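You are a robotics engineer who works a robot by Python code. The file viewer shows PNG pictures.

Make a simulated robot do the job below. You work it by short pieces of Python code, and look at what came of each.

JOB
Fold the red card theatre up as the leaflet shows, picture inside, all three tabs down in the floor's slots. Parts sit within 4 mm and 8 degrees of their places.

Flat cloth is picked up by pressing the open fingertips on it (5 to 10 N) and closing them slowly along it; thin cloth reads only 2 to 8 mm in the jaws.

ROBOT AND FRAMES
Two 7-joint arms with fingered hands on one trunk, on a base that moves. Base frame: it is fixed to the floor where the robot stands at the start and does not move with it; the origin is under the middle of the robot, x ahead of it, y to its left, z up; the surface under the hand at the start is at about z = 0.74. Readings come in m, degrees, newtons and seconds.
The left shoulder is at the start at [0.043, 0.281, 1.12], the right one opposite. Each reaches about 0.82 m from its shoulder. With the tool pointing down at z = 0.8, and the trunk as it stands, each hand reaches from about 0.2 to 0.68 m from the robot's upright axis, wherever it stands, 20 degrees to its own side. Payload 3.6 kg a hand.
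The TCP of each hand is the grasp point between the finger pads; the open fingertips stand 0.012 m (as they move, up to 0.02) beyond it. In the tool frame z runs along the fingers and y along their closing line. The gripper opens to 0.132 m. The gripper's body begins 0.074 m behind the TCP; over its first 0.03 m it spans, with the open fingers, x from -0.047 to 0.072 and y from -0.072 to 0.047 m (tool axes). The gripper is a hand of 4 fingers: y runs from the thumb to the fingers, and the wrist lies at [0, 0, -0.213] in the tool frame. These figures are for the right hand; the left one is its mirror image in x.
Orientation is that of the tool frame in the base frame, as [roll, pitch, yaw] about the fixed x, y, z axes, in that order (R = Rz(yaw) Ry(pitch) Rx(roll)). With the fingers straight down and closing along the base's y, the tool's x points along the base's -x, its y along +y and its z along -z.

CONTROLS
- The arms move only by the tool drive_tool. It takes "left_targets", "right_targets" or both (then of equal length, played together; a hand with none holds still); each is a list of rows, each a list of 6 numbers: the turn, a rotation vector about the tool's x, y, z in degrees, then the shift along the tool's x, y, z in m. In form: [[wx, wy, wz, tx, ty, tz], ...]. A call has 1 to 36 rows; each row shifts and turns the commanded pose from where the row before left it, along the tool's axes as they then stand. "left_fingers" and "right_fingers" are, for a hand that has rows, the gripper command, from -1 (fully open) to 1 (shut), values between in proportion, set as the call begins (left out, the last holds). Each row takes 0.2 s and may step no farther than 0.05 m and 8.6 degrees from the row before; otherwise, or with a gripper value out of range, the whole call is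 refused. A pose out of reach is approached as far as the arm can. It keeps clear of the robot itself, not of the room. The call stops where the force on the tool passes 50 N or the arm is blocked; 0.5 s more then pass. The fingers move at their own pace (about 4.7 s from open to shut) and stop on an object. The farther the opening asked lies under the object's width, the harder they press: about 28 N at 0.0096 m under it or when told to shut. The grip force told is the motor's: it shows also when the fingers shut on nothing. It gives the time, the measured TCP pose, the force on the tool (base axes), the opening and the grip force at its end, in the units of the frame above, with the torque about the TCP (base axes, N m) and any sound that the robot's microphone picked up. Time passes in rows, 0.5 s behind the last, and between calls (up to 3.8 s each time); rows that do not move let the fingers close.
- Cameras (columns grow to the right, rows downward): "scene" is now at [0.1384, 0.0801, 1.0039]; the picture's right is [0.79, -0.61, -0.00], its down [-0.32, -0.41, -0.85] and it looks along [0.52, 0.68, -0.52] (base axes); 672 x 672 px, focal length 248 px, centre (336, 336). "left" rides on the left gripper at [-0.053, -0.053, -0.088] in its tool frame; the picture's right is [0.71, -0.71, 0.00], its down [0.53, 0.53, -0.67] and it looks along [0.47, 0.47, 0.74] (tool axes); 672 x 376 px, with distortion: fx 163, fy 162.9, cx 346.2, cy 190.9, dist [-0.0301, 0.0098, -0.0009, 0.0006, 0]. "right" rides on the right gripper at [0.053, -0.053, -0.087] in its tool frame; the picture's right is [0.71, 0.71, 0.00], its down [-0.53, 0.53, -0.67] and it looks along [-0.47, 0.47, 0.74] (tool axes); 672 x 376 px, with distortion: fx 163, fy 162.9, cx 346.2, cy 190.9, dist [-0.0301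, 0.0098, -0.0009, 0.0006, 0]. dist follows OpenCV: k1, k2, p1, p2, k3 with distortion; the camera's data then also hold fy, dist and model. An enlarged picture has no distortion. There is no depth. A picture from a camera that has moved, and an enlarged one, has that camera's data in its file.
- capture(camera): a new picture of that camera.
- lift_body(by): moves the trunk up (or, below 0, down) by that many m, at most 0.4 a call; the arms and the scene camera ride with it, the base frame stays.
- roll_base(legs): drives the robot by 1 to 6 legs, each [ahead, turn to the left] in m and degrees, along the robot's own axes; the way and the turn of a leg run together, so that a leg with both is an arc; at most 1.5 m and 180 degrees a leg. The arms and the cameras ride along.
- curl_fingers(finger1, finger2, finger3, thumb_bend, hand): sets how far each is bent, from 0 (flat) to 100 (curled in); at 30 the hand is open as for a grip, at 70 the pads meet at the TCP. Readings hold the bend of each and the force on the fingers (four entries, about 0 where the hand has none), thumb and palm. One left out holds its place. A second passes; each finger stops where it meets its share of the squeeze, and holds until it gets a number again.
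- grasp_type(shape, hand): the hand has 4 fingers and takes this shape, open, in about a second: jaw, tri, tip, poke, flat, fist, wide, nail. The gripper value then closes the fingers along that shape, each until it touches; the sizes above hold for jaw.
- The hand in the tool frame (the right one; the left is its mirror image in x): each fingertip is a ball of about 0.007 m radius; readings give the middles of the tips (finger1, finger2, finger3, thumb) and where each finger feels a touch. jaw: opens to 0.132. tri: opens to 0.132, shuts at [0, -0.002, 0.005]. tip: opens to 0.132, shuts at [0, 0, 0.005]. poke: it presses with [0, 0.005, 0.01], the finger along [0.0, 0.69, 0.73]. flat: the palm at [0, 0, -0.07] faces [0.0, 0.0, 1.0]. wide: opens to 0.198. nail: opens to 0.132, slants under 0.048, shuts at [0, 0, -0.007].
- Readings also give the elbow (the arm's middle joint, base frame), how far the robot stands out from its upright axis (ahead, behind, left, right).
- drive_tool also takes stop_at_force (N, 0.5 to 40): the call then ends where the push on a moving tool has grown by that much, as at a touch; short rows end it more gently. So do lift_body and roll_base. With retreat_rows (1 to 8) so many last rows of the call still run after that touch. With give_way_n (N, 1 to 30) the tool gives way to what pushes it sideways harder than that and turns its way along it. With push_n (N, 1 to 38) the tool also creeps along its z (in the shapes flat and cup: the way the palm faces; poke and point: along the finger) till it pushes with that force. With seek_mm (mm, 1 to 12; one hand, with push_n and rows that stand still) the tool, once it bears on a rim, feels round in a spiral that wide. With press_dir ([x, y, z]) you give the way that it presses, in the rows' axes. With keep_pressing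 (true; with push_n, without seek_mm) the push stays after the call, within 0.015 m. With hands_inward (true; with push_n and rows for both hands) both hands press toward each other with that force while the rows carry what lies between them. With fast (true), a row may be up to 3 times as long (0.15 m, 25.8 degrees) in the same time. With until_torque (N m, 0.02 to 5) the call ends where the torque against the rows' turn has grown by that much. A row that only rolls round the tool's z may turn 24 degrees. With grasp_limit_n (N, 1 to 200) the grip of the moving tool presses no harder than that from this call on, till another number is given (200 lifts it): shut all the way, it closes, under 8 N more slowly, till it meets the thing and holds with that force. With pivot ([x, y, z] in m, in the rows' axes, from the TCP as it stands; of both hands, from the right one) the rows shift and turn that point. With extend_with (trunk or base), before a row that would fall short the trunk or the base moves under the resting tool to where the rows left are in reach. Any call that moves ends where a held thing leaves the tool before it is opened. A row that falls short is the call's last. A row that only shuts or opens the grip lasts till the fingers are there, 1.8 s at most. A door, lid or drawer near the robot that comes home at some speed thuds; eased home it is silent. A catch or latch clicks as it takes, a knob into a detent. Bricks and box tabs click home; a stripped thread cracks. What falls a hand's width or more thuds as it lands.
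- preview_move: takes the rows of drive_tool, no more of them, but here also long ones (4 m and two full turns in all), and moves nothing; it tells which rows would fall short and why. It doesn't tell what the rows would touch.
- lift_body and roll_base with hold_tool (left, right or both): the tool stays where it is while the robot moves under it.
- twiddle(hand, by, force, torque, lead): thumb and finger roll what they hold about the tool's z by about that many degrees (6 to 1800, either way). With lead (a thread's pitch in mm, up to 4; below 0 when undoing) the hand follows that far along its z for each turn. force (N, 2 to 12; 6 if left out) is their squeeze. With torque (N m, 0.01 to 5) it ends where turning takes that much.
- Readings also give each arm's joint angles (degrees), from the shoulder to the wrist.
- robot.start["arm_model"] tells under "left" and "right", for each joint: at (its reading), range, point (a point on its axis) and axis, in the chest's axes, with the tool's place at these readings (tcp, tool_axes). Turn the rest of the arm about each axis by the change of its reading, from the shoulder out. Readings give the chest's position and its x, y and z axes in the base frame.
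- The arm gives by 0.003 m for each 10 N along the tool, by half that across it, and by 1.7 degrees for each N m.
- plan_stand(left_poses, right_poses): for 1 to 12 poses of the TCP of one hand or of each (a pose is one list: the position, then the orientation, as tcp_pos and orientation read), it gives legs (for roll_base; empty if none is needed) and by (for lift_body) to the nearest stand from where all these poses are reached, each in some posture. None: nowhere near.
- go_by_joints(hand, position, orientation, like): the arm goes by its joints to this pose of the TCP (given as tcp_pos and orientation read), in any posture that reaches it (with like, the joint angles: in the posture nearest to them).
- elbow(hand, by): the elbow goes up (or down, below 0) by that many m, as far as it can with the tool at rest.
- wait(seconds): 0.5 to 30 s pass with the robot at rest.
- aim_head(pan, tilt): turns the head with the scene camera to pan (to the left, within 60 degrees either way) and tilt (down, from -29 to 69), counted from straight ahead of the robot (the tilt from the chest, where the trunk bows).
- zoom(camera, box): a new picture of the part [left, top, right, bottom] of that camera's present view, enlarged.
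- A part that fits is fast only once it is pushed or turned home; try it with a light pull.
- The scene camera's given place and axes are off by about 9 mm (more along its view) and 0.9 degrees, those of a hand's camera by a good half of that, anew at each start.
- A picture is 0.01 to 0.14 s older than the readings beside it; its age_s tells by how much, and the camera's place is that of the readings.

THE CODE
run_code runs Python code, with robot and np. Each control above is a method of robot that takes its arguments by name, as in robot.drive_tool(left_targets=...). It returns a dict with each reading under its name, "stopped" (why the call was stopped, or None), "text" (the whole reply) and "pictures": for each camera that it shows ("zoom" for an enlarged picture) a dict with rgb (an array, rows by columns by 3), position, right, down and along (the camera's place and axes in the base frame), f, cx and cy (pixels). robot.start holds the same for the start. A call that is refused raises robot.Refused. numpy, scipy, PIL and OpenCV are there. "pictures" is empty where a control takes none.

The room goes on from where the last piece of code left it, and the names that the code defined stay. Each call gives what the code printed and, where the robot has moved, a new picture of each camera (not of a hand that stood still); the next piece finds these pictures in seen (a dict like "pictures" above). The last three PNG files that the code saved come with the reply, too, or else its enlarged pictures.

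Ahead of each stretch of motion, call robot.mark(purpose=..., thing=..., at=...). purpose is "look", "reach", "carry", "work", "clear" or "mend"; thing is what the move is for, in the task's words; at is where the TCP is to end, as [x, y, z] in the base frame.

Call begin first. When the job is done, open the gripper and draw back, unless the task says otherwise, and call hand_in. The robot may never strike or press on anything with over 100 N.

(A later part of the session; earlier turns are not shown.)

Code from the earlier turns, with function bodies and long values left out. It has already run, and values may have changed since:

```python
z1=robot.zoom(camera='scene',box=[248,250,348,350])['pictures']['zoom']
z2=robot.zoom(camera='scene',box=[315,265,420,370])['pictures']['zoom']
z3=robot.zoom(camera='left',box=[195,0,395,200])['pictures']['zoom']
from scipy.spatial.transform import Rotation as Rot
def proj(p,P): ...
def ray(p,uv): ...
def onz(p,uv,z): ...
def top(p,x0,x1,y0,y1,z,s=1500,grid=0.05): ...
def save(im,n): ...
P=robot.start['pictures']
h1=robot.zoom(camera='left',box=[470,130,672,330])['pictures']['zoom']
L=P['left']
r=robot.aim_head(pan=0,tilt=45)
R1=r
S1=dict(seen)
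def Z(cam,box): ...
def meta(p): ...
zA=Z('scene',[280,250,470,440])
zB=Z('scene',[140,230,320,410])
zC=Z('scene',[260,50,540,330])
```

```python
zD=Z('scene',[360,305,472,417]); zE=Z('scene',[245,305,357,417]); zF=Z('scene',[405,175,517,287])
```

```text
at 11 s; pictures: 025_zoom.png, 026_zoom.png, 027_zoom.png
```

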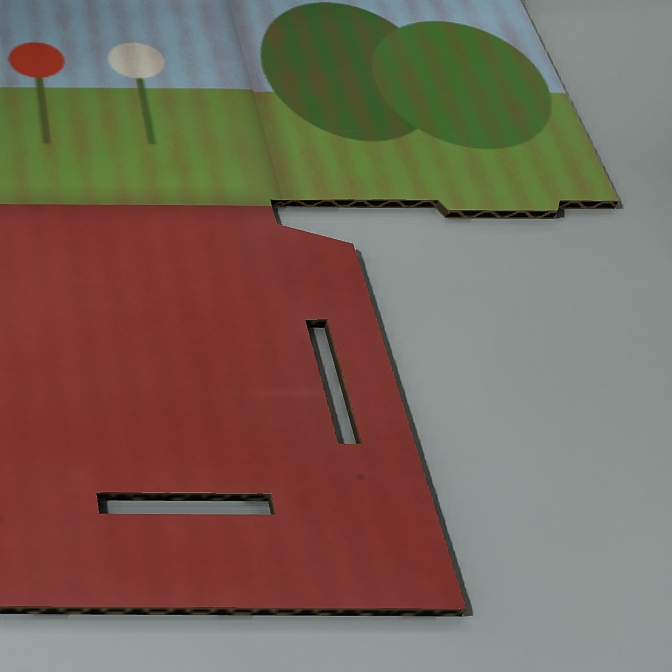

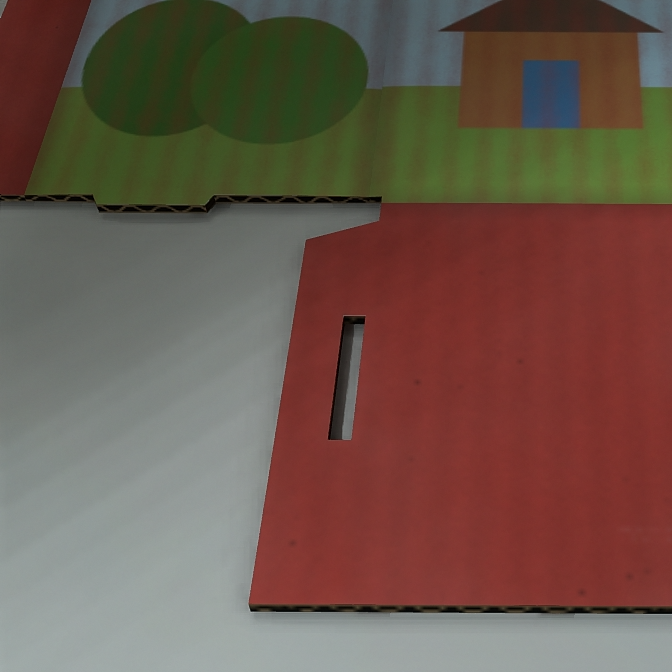

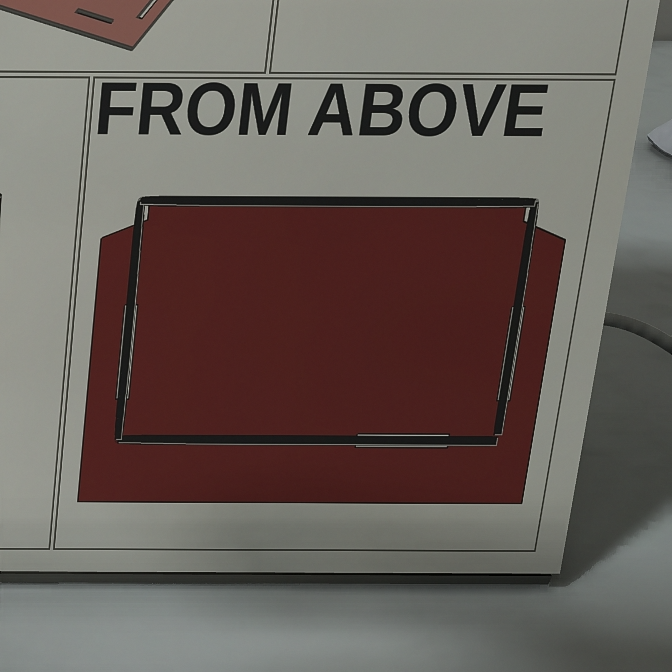

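```python
zG=Z('right',[205,0,455,140]); zH=Z('right',[260,90,470,208]); zI=Z('scene',[205,0,425,220])
print(meta(zG),meta(zH))
```

```text
{'position': array([0.4055, 0.4719, 1.0603]), 'right': array([-0.8769,  0.4807,  0.0017]), 'down': array([0.3589, 0.6523, 0.6675]), 'along': array([ 0.3197,  0.5859, -0.7445]), 'f': 427.9, 'cx': 380.3, 'cy': 511.4, 'age_s': 0.081} {'position': array([0.4055, 0.4719, 1.0603]), 'right': array([-0.8769,  0.4807,  0.0017]), 'down': array([0.3589, 0.6523, 0.6675]), 'along': array([ 0.3197,  0.5859, -0.7445]), 'f': 512.3, 'cx': 275.6, 'cy': 322.7, 'age_s': 0.081}
at 11 s; pictures: 028_zoom.png, 029_zoom.png, 030_zoom.png
```

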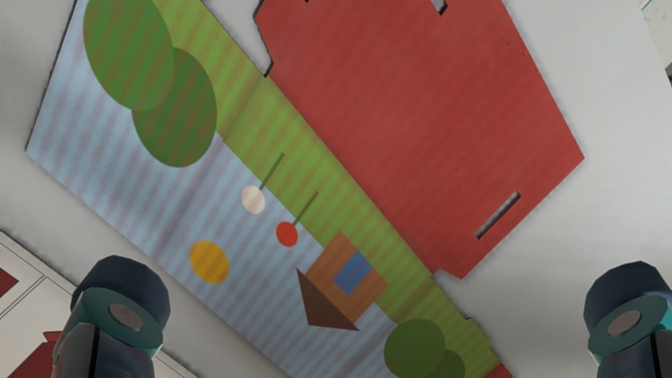

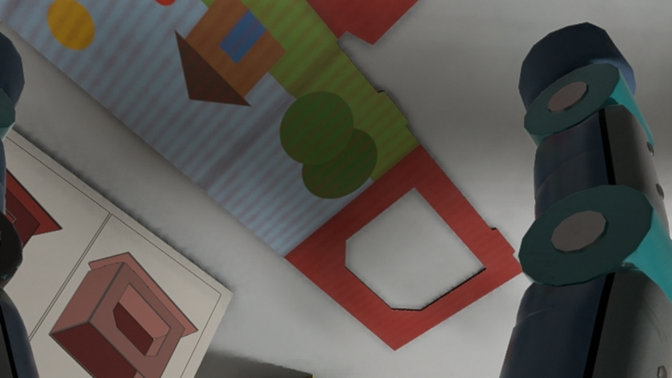

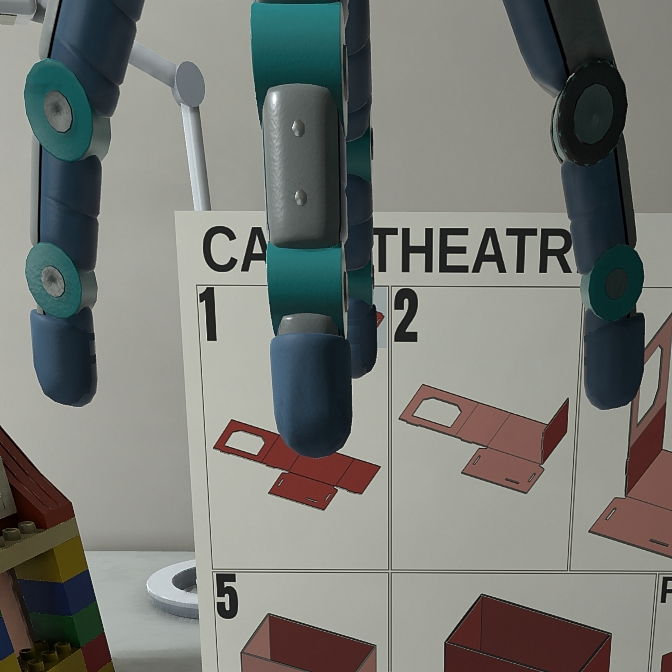

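```python
from scipy.optimize import least_squares
def Rm(o): return Rot.from_euler('xyz',o,degrees=True).as_matrix()
def pose(r,h): return np.array(r[h+'_tcp_pos']),Rm(r[h+'_orientation'])
def tips(r,h):
    p,R=pose(r,h); return p+np.array(r[h+'_fingertips'])@R.T
def corr(p,e):
    q=dict(p); A=np.stack([p['right'],p['down'],p['along']],1)
    U,_,V=np.linalg.svd(A); A=U@V
    q['position']=np.array(p['position'])+A@e[:3]
    A=A@Rot.from_rotvec(e[3:6]).as_matrix()
    q['right'],q['down'],q['along']=A.T
    return q
zl=dict(meta(z1)); k=672/180; zl.update(f=248.1*k,cx=(336-235)*k,cy=336*k)
obs=[('s',zA,dict(FL=(23,551),FR=(557,553),FBL=(56,336),FBR=(492,338),HL=(101,314),HR=(443,316),RN=(648,313),RF=(557,132),apex=(201,180),roofL=(135,213),roofR=(268,214),sun=(353,162),red=(304,230),white=(363,230))),
('s',zB,dict(LN=(32,399),LF=(172,209),CN=(409,401),CF=(472,211),FL=(547,656),FBL=(582,430),HL=(629,406),WNL=(116,362),WNR=(364,363))),
('s',zD,dict(FR=(464,609),FBR=(354,243),HR=(272,206),RN=(619,201),red=(36,60),white=(136,60))),
('s',zE,dict(FL=(249,604),FBL=(306,240),HL=(381,203),CN=(24,195),roofL=(438,31),roofR=(664,32))),
('r',zG,dict(RF=(27,150),FL=(584,157),FBL=(462,279),FBR=(254,16),HR=(267,77),HL=(432,274),sun=(209,262),white=(253,199),red=(287,234),apex=(308,325),roofR=(296,267),roofL=(360,331))),
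('r',zH,dict(LF=(394,350),CF=(285,257),CN=(420,145),FBL=(373,44),apex=(190,99),roofR=(175,30),roofL=(251,106),WNR=(414,187),WNL=(486,269),sun=(71,23))),
('s',z1,dict(LN=(39,255),LF=(248,181),CF=(468,244),CN=(268,333),FL=(180,487),FR=(582,659),FBL=(367,392),HL=(421,391),WNL=(111,252),WNR=(263,304),roofL=(546,343),apex=(640,342))),
('s',z2,dict(RF=(632,314),RN=(484,454),FR=(125,533),FBR=(286,410),HR=(260,385),sun=(353,263),red=(226,288),white=(283,307),apex=(184,230),roofL=(91,231),roofR=(209,268))),
('l',z3,dict(FR=(459,147),FL=(396,279),FBR=(381,93),FBL=(330,248),sun=(247,64),white=(302,102),red=(296,131),apex=(254,160),roofR=(282,142),roofL=(273,198),LN=(287,354),CN=(307,286)))]
known=[('s',zI,tips(R1,'right'),[(312,420),(66,378),(358,358),(612,382)]),('s',zl,tips(robot.start,'left'),[(458,608),(212,608),(120,590),(431,588)])]
names=sorted({n for o in obs for n in o[2]})
X0={}
for c,p,d in obs:
    for n,uv in d.items(): X0.setdefault(n,onz(p,uv,0.743)[:2])
def unpack(x): return dict(s=x[:6],r=x[6:12],l=x[12:18]),x[18],dict(zip(names,x[19:].reshape(-1,2)))
def res(x):
    E,z,X=unpack(x); o=[]
    for c,p,d in obs:
        q=corr(p,E[c])
        for n,uv in d.items(): o+=list((proj(q,[*X[n],z])-uv)/1.5)
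    for c,p,Ps,uvs in known: o+=list(((proj(corr(p,E[c]),Ps)-uvs)/4).ravel())
    o+=list(E['s']/np.array([.005,.005,.008,.01,.01,.01]))+list(E['r']/np.array([.003,.003,.005,.006,.006,.006]))+list(E['l']/np.array([.003,.003,.005,.006,.006,.006]))+[(z-0.743)/0.006]
    return np.array(o)
s=least_squares(res,np.r_[np.zeros(18),0.743,np.ravel([X0[n] for n in names])],x_scale=0.01)
E,ZT,X=unpack(s.x); print(E,ZT,np.sqrt(np.mean(s.fun**2)), s.fun[-35:-19])
C=np.linalg.inv(s.jac.T@s.jac); print(np.sqrt(np.diag(C))[:21])
O=(X['HL']+X['HR'])/2; uu=X['LN']-X['RN']+X['LF']-X['RF']; uu/=np.linalg.norm(uu); vv=np.array([uu[1],-uu[0]])
print(O,np.degrees(np.arctan2(vv[1],vv[0])))
for n in names: print(n,((X[n]-O)@vv*1000).round(1),((X[n]-O)@uu*1000).round(1))
```

```text
{'s': array([-0.005 ,  0.0026, -0.0193, -0.0108, -0.0035, -0.008 ]), 'r': array([-0.0003,  0.0014, -0.0067,  0.0024, -0.0035, -0.0029]), 'l': array([ 0.0035, -0.002 ,  0.0019,  0.003 ,  0.0027,  0.0087])} 0.7437629972932982 0.6248947148289093 [ 1.3137 -0.853  -0.003  -0.6656 -1.5636 -0.9813 -0.5707 -1.212  -1.5731  0.94   -0.7552  0.8126 -0.0288  1.1995 -0.1901  1.3504]
[0.0009 0.001  0.001  0.0009 0.0018 0.002  0.0014 0.0014 0.0011 0.0041 0.0037 0.0035 0.0019 0.0019 0.0018 0.0045 0.0044 0.0041 0.0007 0.0011 0.001 ]
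[0.4275 0.4851] 16.26969517150176
CF 125.3 150.7
CN 2.4 150.0
FBL -11.8 83.0
FBR -11.7 -83.7
FL -101.8 82.7
FR -101.5 -83.5
HL 0.2 67.0
HR -0.2 -67.0
LF 125.5 290.7
LN 1.9 290.3
RF 125.0 -147.9
RN 2.4 -148.4
WNL 22.7 268.5
WNR 22.4 172.3
apex 85.5 28.1
red 51.3 -16.8
roofL 62.1 57.2
roofR 62.1 -1.5
sun 100.3 -44.0
white 51.3 -42.4
at 11 s; pictures: none, as the robot has not moved
```

```python
TH=np.arctan2(vv[1],vv[0]); RW=Rot.from_euler('z',TH).as_matrix(); OW=np.array([O[0],O[1],ZT-0.003])
def w2b(p): return OW+np.asarray(p,float)@RW.T/1000   # work frame in mm: X away, Y left, Z over table
def b2w(p): return (np.asarray(p,float)-OW)@RW*1000
def wz(p,uv,z=3,c='s'): return b2w(onz(corr(p,E[c]),uv,OW[2]+z/1000))
for nm,p,L_ in [('Rslot',zD,[(306,320),(327,320),(360,443),(337,443)]),('Fslot',zD,[(96,493),(271,494),(275,514),(99,513)]),('Rtab',zD,[(437,200),(447,210),(558,210),(559,201)]),('Rcrease',zD,[(272,200),(254,91),(282,224)]),
 ('Lslot',zE,[(343,316),(365,316),(352,439),(328,439)]),('Ltab',zE,[(94,195),(96,205),(207,205),(215,196)]),('Lcrease',zE,[(381,197),(382,87)]),('Ftab',zB,[(85,399),(85,405),(161,405),(170,399)]),('win',zB,[(181,266),(234,244),(373,246),(402,268)])]:
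    print(nm,[tuple(wz(p,uv)[:2].round(1)) for uv in L_])
print('leaflet',wz(zC,(35,531),0),wz(zC,(572,533),0),'house',wz(zB,(284,133),0),wz(zB,(400,28),0),wz(zB,(0,100),0),'edge',wz(S1['scene'],(336,453),0))
def tri(*pairs):
    A=np.zeros((3,3));b=np.zeros(3)
    for c,p,uv in pairs:
        o,d=ray(corr(p,E[c]),uv); M=np.eye(3)-np.outer(d,d); A+=M;b+=M@o
    return b2w(np.linalg.solve(A,b))
print('leaflet top R',tri(('s',zC,(655,49)),('s',P['scene'],(529,184))),'L',tri(('s',zC,(5,46)),('s',P['scene'],(360,182))))
print('house top',tri(('s',S1['scene'],(106,42)),('s',P['scene'],(303,174))),'house eave',tri(('s',S1['scene'],(189,187)),('s',P['scene'],(304,232))))
AM=robot.start['arm_model']
def fk(h,q,full=False):
    m=AM[h]; R=np.eye(3); t=np.zeros(3); pts=[];axs=[]
    for i in range(7):
        a=np.array(m['axis'][i]); a/=np.linalg.norm(a); p=np.array(m['point'][i])
        pts.append(R@p+t); axs.append(R@a)
        Ri=Rot.from_rotvec(a*np.radians(q[i]-m['at'][i])).as_matrix()
        t=R@(p-Ri@p)+t; R=R@Ri
    out=(R@np.array(m['tcp'])+t,R@np.array(m['tool_axes']).T)
    return out+(np.array(pts),np.array(axs)) if full else out
def chest(r): return np.array(r['chest position']),np.array(r['chest axes']).T
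for h in('left','right'):
    p,R=fk(h,R1[h+'_joint angles']); cp,cR=chest(R1); print(cp+cR@p,R1[h+'_tcp_pos'],Rot.from_matrix(cR@R).as_euler('xyz',degrees=True), b2w(R1[h+'_tcp_pos']))
print('chest',b2w(cp),'cam',b2w(corr(zA,E['s'])['position']))
```

```text
Rslot [(np.float64(-33.6), np.float64(-68.3)), (np.float64(-33.6), np.float64(-72.8)), (np.float64(-65.3), np.float64(-72.6)), (np.float64(-65.4), np.float64(-68.0))]
Fslot [(np.float64(-77.4), np.float64(-18.4)), (np.float64(-77.4), np.float64(-52.5)), (np.float64(-81.8), np.float64(-52.4)), (np.float64(-81.9), np.float64(-18.5))]
Rtab [(np.float64(2.5), np.float64(-106.2)), (np.float64(-0.7), np.float64(-107.6)), (np.float64(-0.5), np.float64(-133.3)), (np.float64(2.4), np.float64(-134.5))]
Rcrease [(np.float64(2.2), np.float64(-67.8)), (np.float64(39.9), np.float64(-70.5)), (np.float64(-5.4), np.float64(-68.6))]
Lslot [(np.float64(-33.6), np.float64(72.4)), (np.float64(-33.6), np.float64(67.7)), (np.float64(-65.4), np.float64(67.4)), (np.float64(-65.4), np.float64(72.2))]
Ltab [(np.float64(2.1), np.float64(133.9)), (np.float64(-1.1), np.float64(132.7)), (np.float64(-0.9), np.float64(107.1)), (np.float64(2.0), np.float64(105.7))]
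Lcrease [(np.float64(2.0), np.float64(67.1)), (np.float64(40.2), np.float64(70.1))]
Ftab [(np.float64(2.2), np.float64(270.5)), (np.float64(-0.9), np.float64(269.0)), (np.float64(-0.7), np.float64(240.8)), (np.float64(2.4), np.float64(238.8))]
win [(np.float64(82.7), np.float64(268.5)), (np.float64(98.8), np.float64(251.6)), (np.float64(97.9), np.float64(189.3)), (np.float64(82.2), np.float64(172.3))]
leaflet [180.3493 146.764    0.    ] [ 181.8922 -279.8829    0.    ] house [199.7574 264.9644   0.    ] [326.0949 236.3159   0.    ] [233.0772 432.8655   0.    ] edge [-150.3339   28.0097    0.    ]
leaflet top R [ 327.0757 -273.8213  266.0637] L [328.8837 146.5227 266.5549]
house top [317.741  364.9932 290.1452] house eave [194.9388 258.4504 136.1118]
[0.2693 0.9051 1.0407] [0.2712, 0.9046, 1.0384] [ 179.9318   -0.0061 -163.7165] [-32.5441 446.4623 297.637 ]
[0.4402 0.5385 0.9749] [0.4416, 0.5379, 0.9741] [ 179.9723   -0.0289 -163.8346] [ 28.2977  46.7082 233.337 ]
chest [-380.482    24.5439  373.437 ] cam [-237.6374   28.3668  252.2128]
at 11 s; pictures: none, as the robot has not moved
```

```python
R0=np.diag([-1.,1,-1])
def rx(a): return Rot.from_euler('x',a,degrees=True).as_matrix()
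def ry(a): return Rot.from_euler('y',a,degrees=True).as_matrix()
def rz(a): return Rot.from_euler('z',a,degrees=True).as_matrix()
LAST=R1
def wpose(h,r=None):
    p,R=pose(r or LAST,h); return b2w(p),RW.T@R
def ik(h,pw,Rw,q0=None,wmid=0.002,r=None,dz=0):
    r=r or LAST; cp,cR=chest(r); cp=cp+[0,0,dz]
    pt=cR.T@(w2b(pw)-cp); Rt=cR.T@RW@Rw; rg=np.array(AM[h]['range']); q0=np.array(r[h+'_joint angles'] if q0 is None else q0,float)
    q0=np.clip(q0,rg[:,0]+.5,rg[:,1]-.5); mid=rg.mean(1); half=(rg[:,1]-rg[:,0])/2
    def f(q):
        p,R=fk(h,q); return np.r_[(p-pt)*5,Rot.from_matrix(R.T@Rt).as_rotvec(),wmid*5*((q-mid)/half)**3,(q-q0)*2e-5]
    s=least_squares(f,q0,bounds=(rg[:,0],rg[:,1]),x_scale=30,max_nfev=80)
    p,R,pts,_=fk(h,s.x,True)
    return s.x.round(0),round(np.linalg.norm(s.fun[:3])*200,1),round(np.degrees(np.linalg.norm(s.fun[3:6])),1),b2w(cp+cR@pts[3]).round(0)
def interp(a,b,n,ease=False):
    rv=Rot.from_matrix(a[1].T@b[1]).as_rotvec(); out=[]
    for i in range(1,n+1):
        t=i/n
        if ease: t=0.5*t+0.5*(3*t*t-2*t**3)
        out.append((np.array(a[0])*(1-t)+np.array(b[0])*t,a[1]@Rot.from_rotvec(rv*t).as_matrix()))
    return out
def rows(a,path):
    out=[]
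    for b in path:
        out.append([*np.degrees(Rot.from_matrix(a[1].T@b[1]).as_rotvec()),*(a[1].T@(np.array(b[0])-a[0])/1000)]); a=b
    return [[float(v) for v in r_] for r_ in out]
for tilt in (0,20,45,70):
  for pitch in (0,-25):
    print('R',tilt,pitch,ik('right',[55,-140,5],rx(tilt)@ry(pitch)@R0))
for yaw in (0,90,-90,180):
  for tilt in (-25,-45):
    print('L',yaw,tilt,ik('left',[55,0,10],rx(tilt)@rz(yaw)@R0))
import inspect
print(robot.preview_move(right_targets=rows(wpose('right'),[([55,-140,25],R0)]))['text'])
```

```text
R 0 0 (array([  65.,   42.,  -78.,   96., -108.,   77.,  158.]), np.float64(0.0), np.float64(0.0), array([ -75., -388.,  292.]))
R 0 -25 (array([  38.,   36.,  -55.,  113., -153.,   89.,  158.]), np.float64(0.0), np.float64(0.0), array([-158., -401.,  176.]))
R 20 0 (array([  54.,   49.,  -67.,   98., -101.,   63.,  144.]), np.float64(0.0), np.float64(0.0), array([-117., -437.,  267.]))
R 20 -25 (array([  20.,   32.,  -33.,  114., -148.,   76.,  142.]), np.float64(0.0), np.float64(0.0), array([-238., -402.,  123.]))
R 45 0 (array([ 46.,  54., -64.,  91., -71.,  46., 113.]), np.float64(0.0), np.float64(0.0), array([-154., -467.,  251.]))
R 45 -25 (array([   9.,   30.,  -20.,  108., -124.,   58.,  125.]), np.float64(0.0), np.float64(0.0), array([-292., -403.,  104.]))
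R 70 0 (array([ 32.,  45., -49.,  75., -46.,  57.,  80.]), np.float64(0.0), np.float64(0.0), array([-190., -448.,  187.]))
R 70 -25 (array([  64.,   57., -115.,   96., -107.,  -35.,  167.]), np.float64(0.0), np.float64(0.0), array([-120., -462.,  309.]))
L 0 -25 (array([ 70.,  25., -81.,  84., -99.,  52., -20.]), np.float64(0.0), np.float64(0.0), array([-50., 348., 281.]))
L 0 -45 (array([ 56.,  30., -71.,  85., -91.,  41., -40.]), np.float64(0.0), np.float64(0.0), array([-87., 394., 227.]))
L 90 -25 (array([ 70.,  25., -81.,  84., -99.,  53.,  70.]), np.float64(0.0), np.float64(0.0), array([-50., 349., 279.]))
L 90 -45 (array([ 56.,  30., -71.,  85., -91.,  41.,  50.]), np.float64(0.0), np.float64(0.0), array([-87., 394., 227.]))
L -90 -25 (array([  72.,   26.,  -83.,   84.,  -97.,   51., -110.]), np.float64(0.0), np.float64(0.0), array([-47., 347., 288.]))
L -90 -45 (array([  57.,   30.,  -72.,   85.,  -91.,   40., -130.]), np.float64(0.0), np.float64(0.0), array([-85., 394., 229.]))
L 180 -25 (array([  60.,   23.,  -68.,   84., -109.,   63.,  157.]), np.float64(0.1), np.float64(0.0), array([-71., 349., 234.]))
L 180 -45 (array([  79.,   31., -104.,   85.,  -52.,   17.,  124.]), np.float64(0.0), np.float64(0.0), array([-41., 368., 326.]))
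every row is in reach
right fingertips at the last pose, as now bent (base frame): [[0.45, 0.346, 0.761], [0.499, 0.435, 0.761], [0.588, 0.386, 0.761], [0.539, 0.296, 0.761]]
at 11 s; pictures: scene
```

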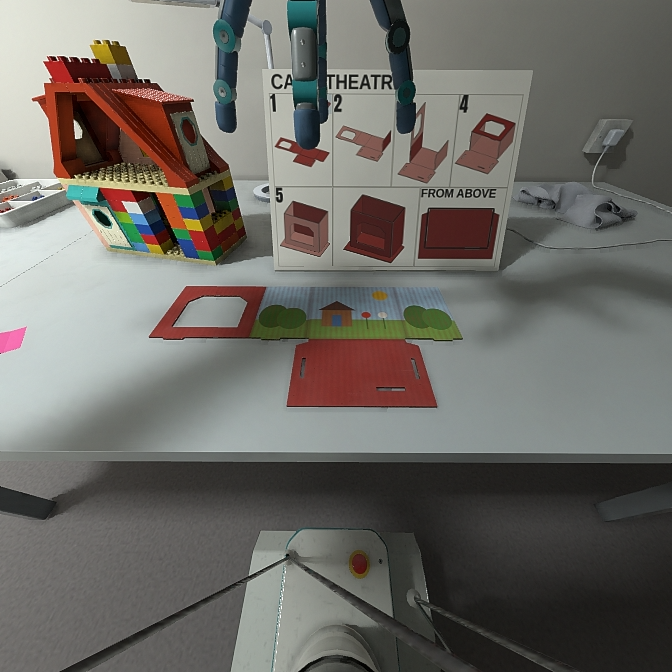

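```python
CMD={h:wpose(h) for h in('left','right')}
def gv(w): return float(np.clip(1-2*w/132.,-1,1))
def rep(r,hs=('left','right')):
    print('t',r['time_s'],'stopped:',r['stopped'])
    for h in hs:
        p,R=wpose(h,r); d=Rot.from_matrix(R@CMD[h][1].T).as_rotvec(degrees=True)
        print(h,'p',p.round(1),'cmd',np.round(CMD[h][0],1),'dR',d.round(1),'F',(np.array(r[h+'_ft_force'])@RW).round(1),'T',(np.array(r[h+'_torque'])@RW).round(2),'w',r[h+'_gripper_width'],'ff',r[h+'_finger forces'])
        print('   tips',b2w(tips(r,h)).round(1).tolist(),'q',r[h+'_joint angles'],'elb',b2w(r[h+'_elbow']).round(0))
    ex={k:v for k,v in r.items() if k not in robot.start and k!='pictures'}
    if ex: print(ex)
def do(r,hs=('left','right')):
    global LAST
    LAST=r; rep(r,hs); return r
def drive(left=None,right=None,lw=None,rw=None,**kw):
    global LAST
    n=max(len(left or []),len(right or [])); hs=[]
    for h,p,w in(('left',left,lw),('right',right,rw)):
        if p:
            p=list(p)+[p[-1]]*(n-len(p)); kw[h+'_targets']=rows(CMD[h],p); hs.append((h,p[-1]))
            if w is not None: kw[h+'_fingers']=gv(w)
    r=robot.drive_tool(**kw); LAST=r
    for h,e in hs:
        CMD[h]=(np.array(e[0],float),e[1])
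    rep(r,[h for h,_ in hs])
    if r['stopped'] or 'push_n' in kw or 'give_way_n' in kw:
        for h,e in hs: CMD[h]=wpose(h)
    return r
def prev(left=None,right=None):
    kw={}
    n=max(len(left or []),len(right or []))
    for h,p in(('left',left),('right',right)):
        if p: kw[h+'_targets']=rows(CMD[h],list(p)+[p[-1]]*(n-len(p)))
    print(robot.preview_move(**kw)['text'].split('fingertips at')[0])
def mark(pu,th,p): robot.mark(purpose=pu,thing=th,at=[float(v) for v in w2b(p)])
def line(a,b,mm=30,deg=6,ease=True):
    n=int(max(1,np.ceil(np.linalg.norm(np.array(b[0])-a[0])/mm),np.ceil(np.degrees(Rot.from_matrix(a[1].T@b[1]).magnitude())/deg)))
    return interp(a,b,n,ease)
tg=(np.array([55,-140,40.]),R0)
mark('reach','right side wall of the card theatre',tg[0])
do(robot.grasp_type(shape='nail',hand='right'),['right'])
print(LAST['right_fingertips'])
drive(right=interp(CMD['right'],tg,17,True),rw=25)
print(LAST['right_fingertips'],LAST['right_bend'])
```

```text
t 12.0 stopped: None
right p [ 28.3  46.6 233.3] cmd [ 28.3  46.7 233.3] dR [0. 0. 0.] F [-0.6  0.5 -0.6] T [-0.01  0.03  0.02] w 0.1319 ff [0.0, 0.1, 0.1, 0.1, 0.0, 0.0]
   tips [[-65.1, 46.8, 240.3], [28.2, 119.0, 228.6], [122.6, 47.2, 240.1], [29.0, -26.6, 228.7]] q [81.1, 11.4, -47.3, 85.9, -105.8, 114.6, 172.5] elb [ -35. -214.  334.]
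[[0.0934, 0.0002, -0.0068], [0.0, 0.0724, 0.0047], [-0.0943, 0.0005, -0.0069], [-0.0007, -0.0732, 0.0046]]
t 16.5 stopped: None
right p [  54.  -139.4   41.3] cmd [  55. -140.   40.] dR [-0.   0.1  0. ] F [-0.6  0.2 -0.2] T [-0.05  0.01  0.01] w 0.0251 ff [0.1, 0.0, 0.0, 0.0, 0.1, 0.0]
   tips [[-38.0, -139.3, 47.0], [53.7, -120.8, 48.1], [145.7, -139.4, 46.9], [53.6, -158.9, 48.6]] q [60.0, 40.7, -64.1, 99.4, -111.1, 89.0, 156.9] elb [ -86. -394.  270.]
{"right joints allow a turn about the tool's z of": [30.0, -330.0]}
[[0.092, 0.0002, -0.0055], [0.0003, 0.0186, -0.0068], [-0.0917, 0.0, -0.0057], [0.0004, -0.0195, -0.0073]] [9.0, 68.0, 9.0, 56.0]
at 17 s; pictures: scene, right
```

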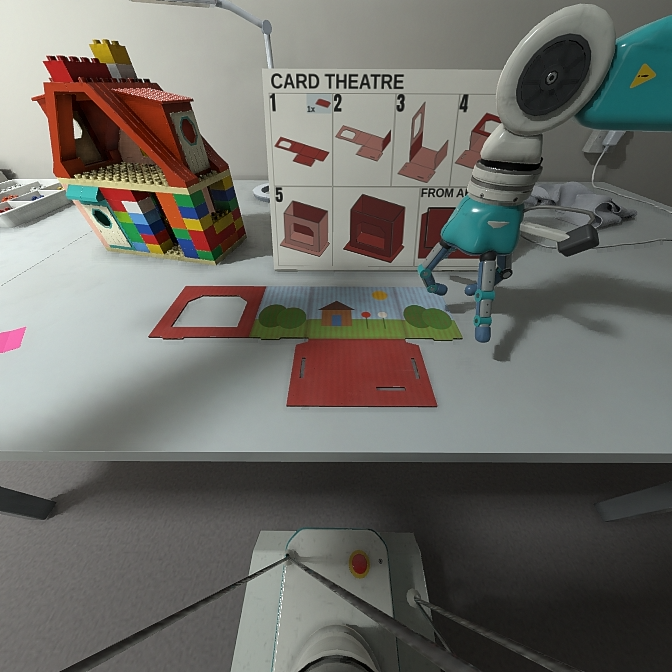

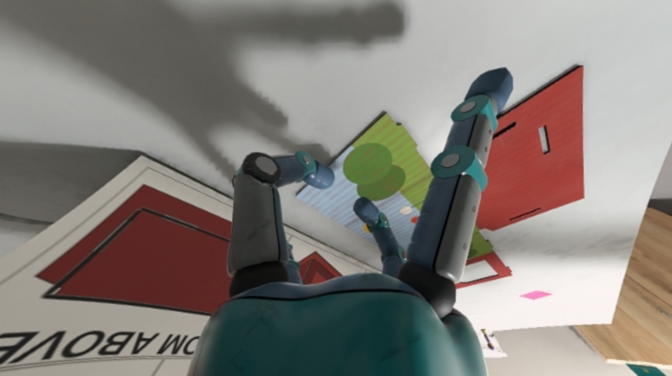

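```python
def ZW(pw,half=56,cam='scene'):
    p=corr(robot.capture(camera=cam)['pictures'][cam],E[cam[0]]); u,v=proj(p,w2b(pw))
    H,W=p['rgb'].shape[:2]; hv=half*H/W
    u=np.clip(u,half,W-half); v=np.clip(v,hv,H-hv)
    return Z(cam,[u-half,v-hv,u+half,v+hv])
def pw_(p,Pw,c='s'): return proj(corr(p,E[c]),w2b(Pw))
a=ZW([54,-140,55],56); b=ZW([54,-140,48],75,'right')
print(pw_(a,b2w(tips(LAST,'right'))),pw_(b,b2w(tips(LAST,'right')),'r'))
```

```text
[[479.2935 648.5161]
 [243.9268 363.8709]
 [211.5607 174.7793]
 [407.4534 363.2083]] [[ 973.5455 -279.4962]
 [ 414.0271  247.2315]
 [  45.7491  401.8483]
 [ 245.8559  124.8878]]
at 17 s; pictures: 037_zoom.png, 039_zoom.png
```

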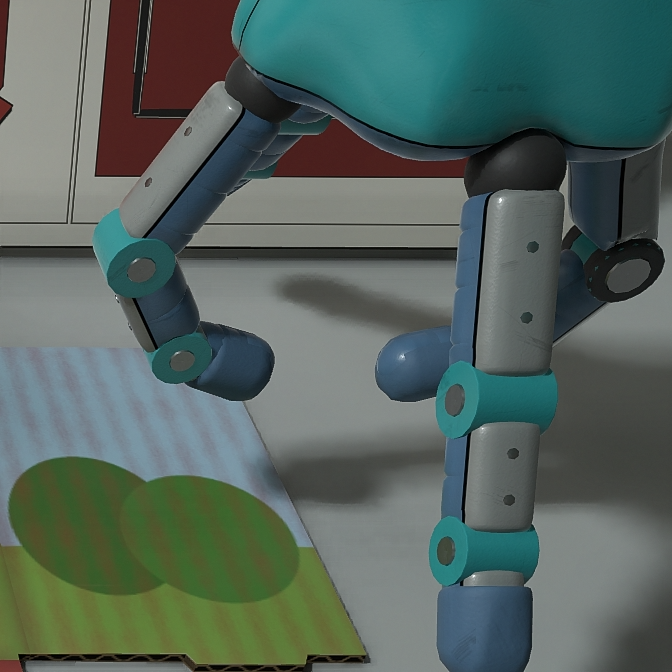

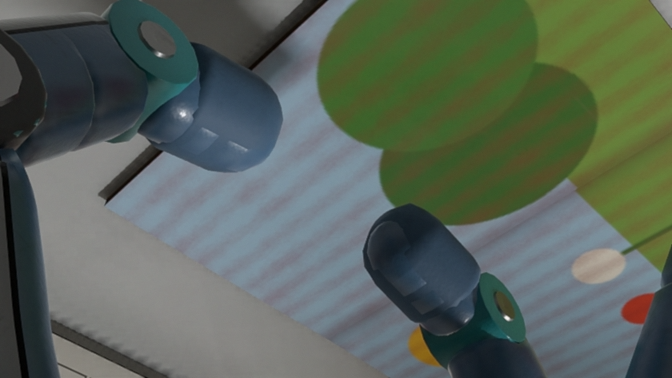

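```python
def at(pt,R,off): return (np.array(pt,float)-R@np.array(off,float),R)
RLh=rx(-25)@rz(45)@R0
tl=(np.array([60,16,30.]),RLh)
tr=at([60,-160,15],rx(12)@R0,[0,-25,-7])
def bez(a,c,b,n):
    out=[]; rv=Rot.from_matrix(a[1].T@b[1]).as_rotvec()
    for i in range(1,n+1):
        t=i/n; t=0.5*t+0.5*(3*t*t-2*t**3)
        out.append(((1-t)**2*np.array(a[0])+2*t*(1-t)*np.array(c,float)+t*t*np.array(b[0]),a[1]@Rot.from_rotvec(rv*t).as_matrix()))
    return out
pl=bez(CMD['left'],[55,70,130],tl,22); pr=interp(CMD['right'],tr,22,True)
prev(pl,pr)
mark('reach','back panel and right side wall of the card theatre',tl[0])
drive(left=pl,right=pr,lw=20,rw=36)
print(LAST['right_fingertips'],LAST['left_fingertips'])
```

```text
every row is in reach
left 
t 21.9 stopped: None
left p [59.6 15.2 31.1] cmd [60. 16. 30.] dR [0.3 0.2 0. ] F [0.5 0.5 0.1] T [ 0.02  0.03 -0.02] w 0.0199 ff [0.0, 0.0, 0.1, 0.0, 0.1, 0.0]
   tips [[71.6, 23.9, 21.6], [47.9, 24.1, 21.9], [47.7, 1.9, 31.7], [71.7, 2.3, 31.0]] q [57.7, 23.9, -59.4, 87.8, -111.0, 71.4, 20.6] elb [-77. 359. 221.]
right p [  58.9 -134.4   14.6] cmd [  60.  -134.1   13.4] dR [ 0.1 -0.3 -0.1] F [0.4 0.7 0.1] T [-0.01  0.03 -0.03] w 0.035 ff [0.0, 0.1, 0.0, 0.0, 0.1, 0.1]
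   tips [[-33.1, -135.3, 19.6], [58.9, -111.5, 27.4], [150.5, -135.7, 20.7], [58.6, -160.2, 16.4]] q [53.3, 43.4, -59.9, 98.2, -109.1, 77.8, 149.5] elb [-111. -415.  245.]
{"left joints allow a turn about the tool's z of": [190.0, -180.0], "right joints allow a turn about the tool's z of": [50.0, -320.0]}
[[0.092, 0.0002, -0.0055], [-0.0001, 0.0251, -0.0077], [-0.0917, 0.0, -0.0057], [0.0002, -0.0249, -0.0071]] [[-0.0169, -0.0001, 0.005], [-0.0002, 0.0167, 0.0047], [0.0171, -0.0003, 0.0051], [-0.0003, -0.0168, 0.0055]]
at 22 s; pictures: scene, right, left
```

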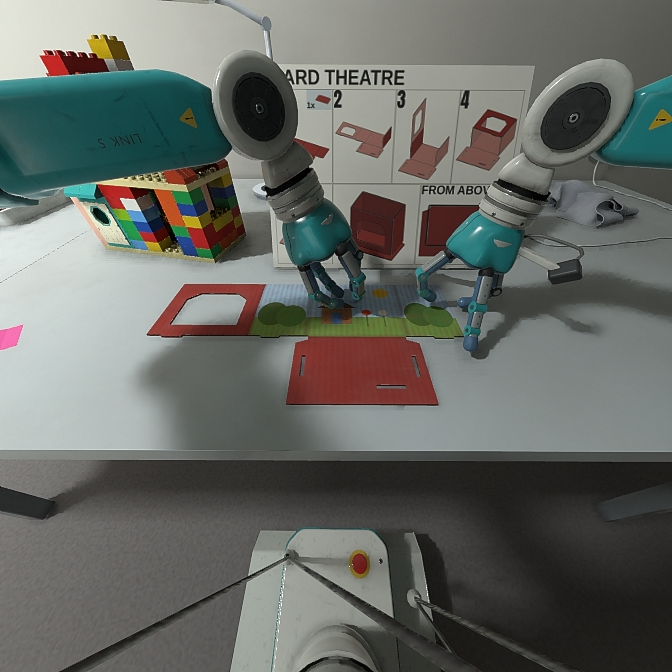

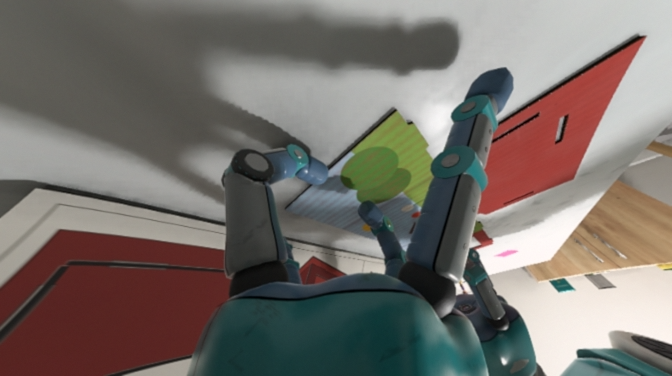

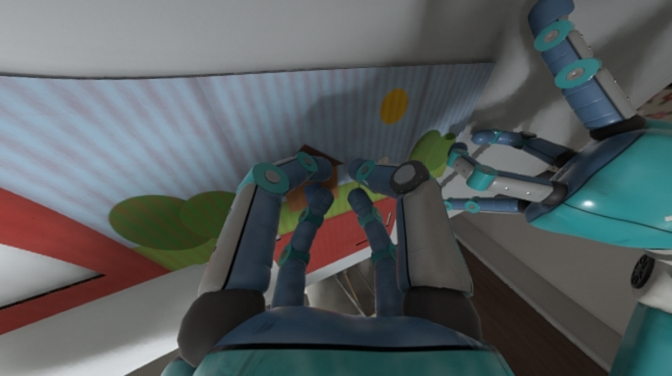

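```python
def sh(h,d,n=1):
    return interp(CMD[h],(CMD[h][0]+np.array(d,float),CMD[h][1]),n)
mark('work','back panel of the card theatre',[60,16,17])
r=drive(left=sh('left',[0,0,-18],9),stop_at_force=5)
print(r['text'][:200])
mark('reach','right side wall of the card theatre',[60,-134,4])
r=drive(right=sh('right',[0,0,-14],12),stop_at_force=2)
rep(r,['left'])
a=ZW([54,-140,15],56); b=ZW([58,-155,8],60,'right'); c=ZW([58,-155,8],60,'left')
```

```text
t 24.3 stopped: stopped in row 9 (left hand): the force on the tool changed by as much as was asked; the commanded pose now lies on the row's line, as far along as the tool got
left p [58.9 16.1 19.5] cmd [60. 16. 12.] dR [0.3 0.2 0. ] F [0.4 0.2 2.2] T [ 0.01 -0.    0.01] w 0.0201 ff [1.1, 1.0, 0.0, 0.0, 0.0, 0.0]
   tips [[70.6, 25.0, 9.9], [47.9, 24.0, 10.6], [47.0, 2.8, 20.1], [71.0, 3.2, 19.4]] q [56.8, 23.5, -60.1, 86.6, -111.6, 70.2, 19.7] elb [-81. 360. 214.]
{'left_touch': [[-0.0158, 0.0038, 0.0126], [-0.0033, 0.0145, 0.0121], None, None], "left joints allow a turn about the tool's z of": [190.0, -180.0], 'stopped in row 9 (left hand)': "the force on the tool changed by as much as was asked; the commanded pose now lies on the row's line, as far along as the tool got"}
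time_s: 24.3
left_tcp_pos: [0.4795, 0.5171, 0.7603]
left_orientation: [-162.1, -17.3, -121.4]
left_ft_force: [0.3, 0.3, 2.2]
left_torque: [0.01, 0.0, 0.01]
left_gripper_width: 0.0201
left_finger_force
t 27.2 stopped: stopped in row 12 (right hand): the force on the tool changed by as much as was asked; the commanded pose now lies on the row's line, as far along as the tool got
right p [  60.3 -134.3    4.3] cmd [  60.  -134.1   -0.6] dR [-0.1 -0.3  0.1] F [-1.4  0.1  1.9] T [-0.03  0.04  0.  ] w 0.0358 ff [0.0, 0.0, 0.1, 0.0, 1.6, 0.0]
   tips [[-31.8, -135.4, 9.3], [60.2, -111.3, 17.0], [151.9, -135.3, 10.4], [59.5, -159.9, 5.9]] q [52.7, 42.7, -60.5, 97.0, -110.0, 76.9, 148.9] elb [-110. -411.  242.]
{'left_touch': [[-0.0164, 0.0031, 0.0128], [-0.004, 0.0168, 0.0129], None, None], 'right_touch': [None, None, None, [0.0011, -0.0261, -0.0006]], "right joints allow a turn about the tool's z of": [60.0, -320.0], 'stopped in row 12 (right hand)': "the force on the tool changed by as much as was asked; the commanded pose now lies on the row's line, as far along as the tool got"}
t 27.2 stopped: stopped in row 12 (right hand): the force on the tool changed by as much as was asked; the commanded pose now lies on the row's line, as far along as the tool got
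left p [59.9 16.5 21.6] cmd [58.9 16.1 19.5] dR [0. 0. 0.] F [-0.1 -0.8  2.4] T [0.02 0.03 0.02] w 0.0202 ff [1.0, 1.0, 0.0, 0.0, 0.0, 0.1]
   tips [[73.6, 26.3, 11.7], [47.4, 25.7, 10.8], [48.0, 3.2, 22.2], [72.0, 3.7, 21.5]] q [56.9, 23.5, -60.1, 86.6, -111.5, 70.3, 19.8] elb [-80. 358. 221.]
{'left_touch': [[-0.0164, 0.0031, 0.0128], [-0.004, 0.0168, 0.0129], None, None], 'right_touch': [None, None, None, [0.0011, -0.0261, -0.0006]], "right joints allow a turn about the tool's z of": [60.0, -320.0], 'stopped in row 12 (right hand)': "the force on the tool changed by as much as was asked; the commanded pose now lies on the row's line, as far along as the tool got"}
at 27 s; pictures: scene, right, left, 046_zoom.png, 048_zoom.png, 050_zoom.png
```

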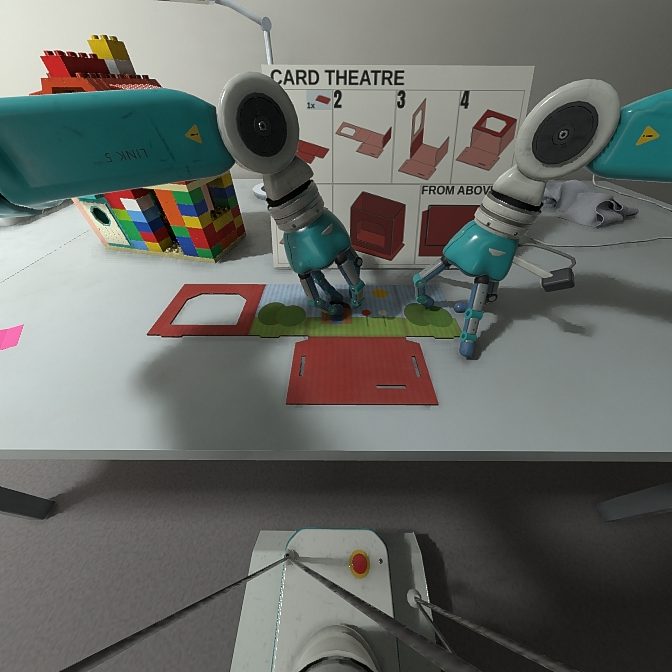

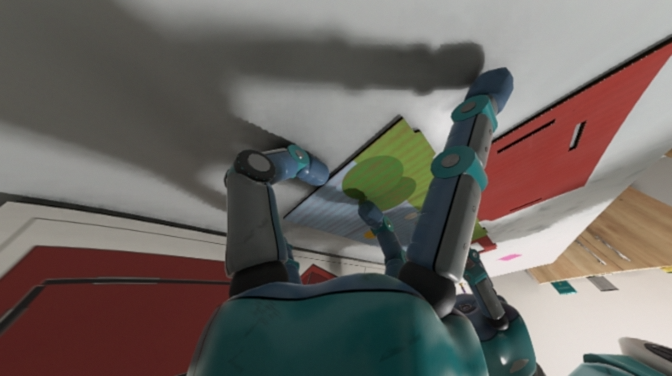

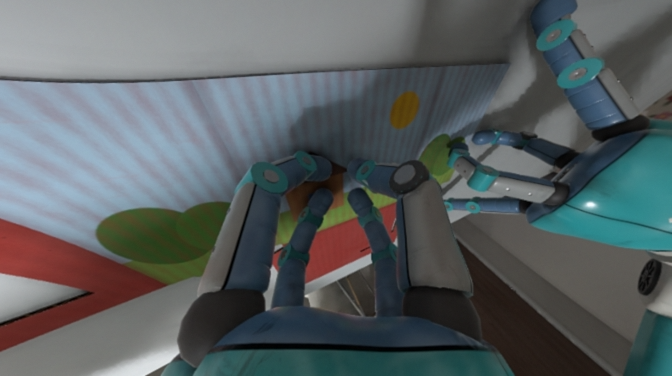

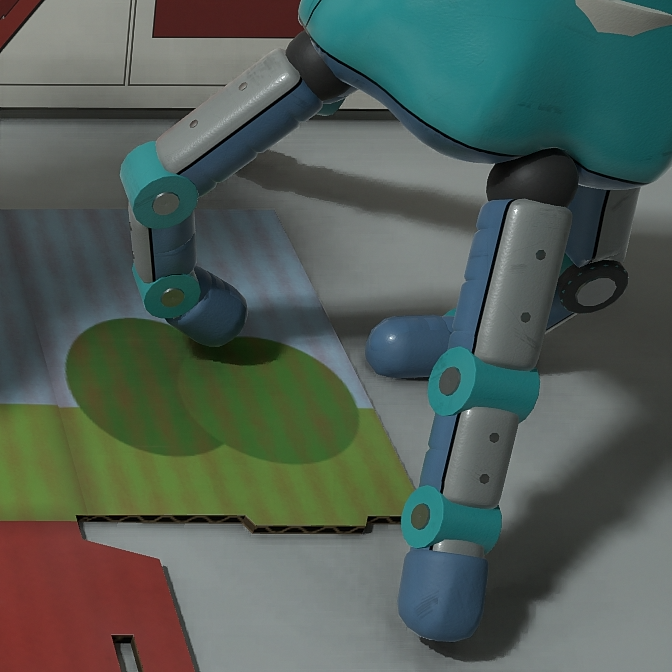

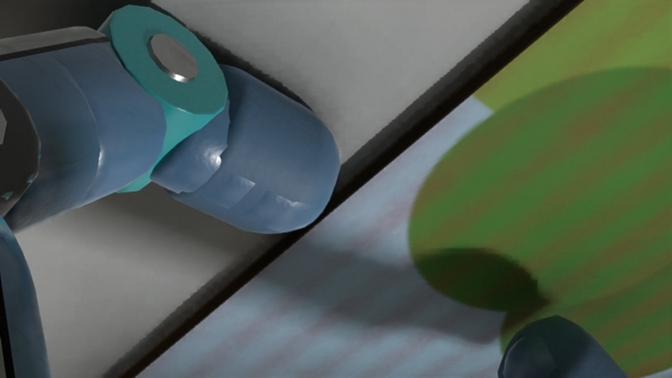

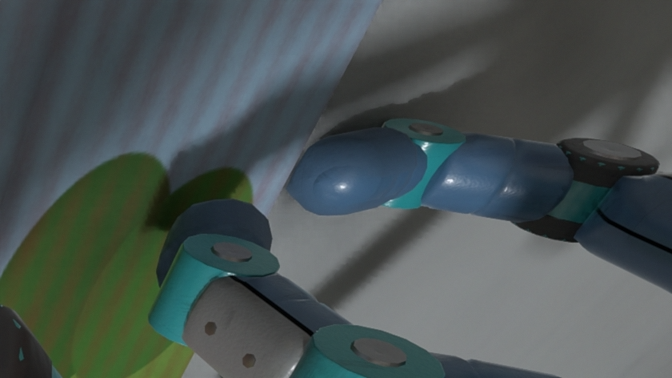

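```python
def tdir(h,d): 
    d=CMD[h][1].T@np.array(d,float); return [float(v) for v in d/np.linalg.norm(d)]
mark('work','back panel of the card theatre',[60,16,17])
r=drive(left=sh('left',[0,0,0],3),push_n=10,press_dir=tdir('left',[0,0,-1]),keep_pressing=True)
mark('work','right side wall of the card theatre',[60,-125,4])
r=drive(right=sh('right',[0,11,0.5],10),stop_at_force=5)
print(r['right_fingertips'])
rep(r,['left'])
a=ZW([54,-140,15],56); b=ZW([58,-150,8],60,'right'); c=ZW([58,-150,8],60,'left')
```

```text
t 28.3 stopped: None
left p [59.  16.8 19.6] cmd [58.9 16.1 19.5] dR [ 0.1 -0.4 -0. ] F [0.6 0.6 8.9] T [ 0.08  0.02 -0.03] w 0.0196 ff [4.7, 4.1, 0.0, 0.0, 0.1, 0.0]
   tips [[70.3, 24.5, 9.9], [48.4, 25.7, 10.9], [47.1, 3.5, 20.1], [71.0, 3.9, 19.5]] q [56.8, 23.5, -60.1, 86.5, -111.6, 70.1, 19.6] elb [-81. 360. 216.]
{'left_mean force': [-0.03, 0.88, 7.5], 'left_still pressing with': 10, 'left_touch': [[-0.015, 0.0041, 0.0126], [-0.0036, 0.0148, 0.0133], None, None], 'right_mean force': [-0.06, 0.42, 1.62], 'right_touch': [None, None, None, [0.0007, -0.0271, -0.001]], "left joints allow a turn about the tool's z of": [190.0, -180.0]}
t 31.0 stopped: stopped in row 10 (right hand): the force on the tool changed by as much as was asked; the commanded pose now lies on the row's line, as far along as the tool got
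right p [  59.6 -127.     5.5] cmd [  60.3 -123.3    4.8] dR [ 0.1  0.  -0.1] F [-0.5 -1.6  0.8] T [-0.03  0.02  0.  ] w 0.0364 ff [0.0, 0.0, 0.1, 0.0, 2.1, 0.1]
   tips [[-32.4, -128.0, 10.5], [59.6, -104.1, 18.3], [151.3, -128.1, 11.6], [59.7, -153.0, 7.4]] q [53.1, 41.6, -60.7, 96.7, -110.3, 77.1, 149.7] elb [-106. -409.  240.]
{'left_still pressing with': 10, 'left_touch': [[-0.0154, 0.0043, 0.0131], [-0.0042, 0.0151, 0.0126], None, None], 'right_touch': [None, None, None, [0.0019, -0.0221, -0.0008]], "right joints allow a turn about the tool's z of": [60.0, -320.0], 'stopped in row 10 (right hand)': "the force on the tool changed by as much as was asked; the commanded pose now lies on the row's line, as far along as the tool got"}
[[0.092, 0.0002, -0.0055], [-0.0001, 0.0251, -0.0077], [-0.0917, 0.0, -0.0057], [-0.0001, -0.025, -0.0072]]
t 31.0 stopped: stopped in row 10 (right hand): the force on the tool changed by as much as was asked; the commanded pose now lies on the row's line, as far along as the tool got
left p [59.  16.9 19.4] cmd [59.  16.8 19.6] dR [0. 0. 0.] F [-0.2 -0.   8.9] T [ 0.08  0.03 -0.02] w 0.0196 ff [4.5, 4.9, 0.0, 0.0, 0.0, 0.0]
   tips [[70.3, 24.6, 9.7], [48.5, 25.8, 10.7], [47.1, 3.6, 19.9], [71.1, 4.0, 19.3]] q [56.8, 23.6, -60.2, 86.6, -111.6, 70.1, 19.6] elb [-78. 359. 216.]
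{'left_still pressing with': 10, 'left_touch': [[-0.0154, 0.0043, 0.0131], [-0.0042, 0.0151, 0.0126], None, None], 'right_touch': [None, None, None, [0.0019, -0.0221, -0.0008]], "right joints allow a turn about the tool's z of": [60.0, -320.0], 'stopped in row 10 (right hand)': "the force on the tool changed by as much as was asked; the commanded pose now lies on the row's line, as far along as the tool got"}
at 31 s; pictures: scene, right, 055_zoom.png, 057_zoom.png, 059_zoom.png
```

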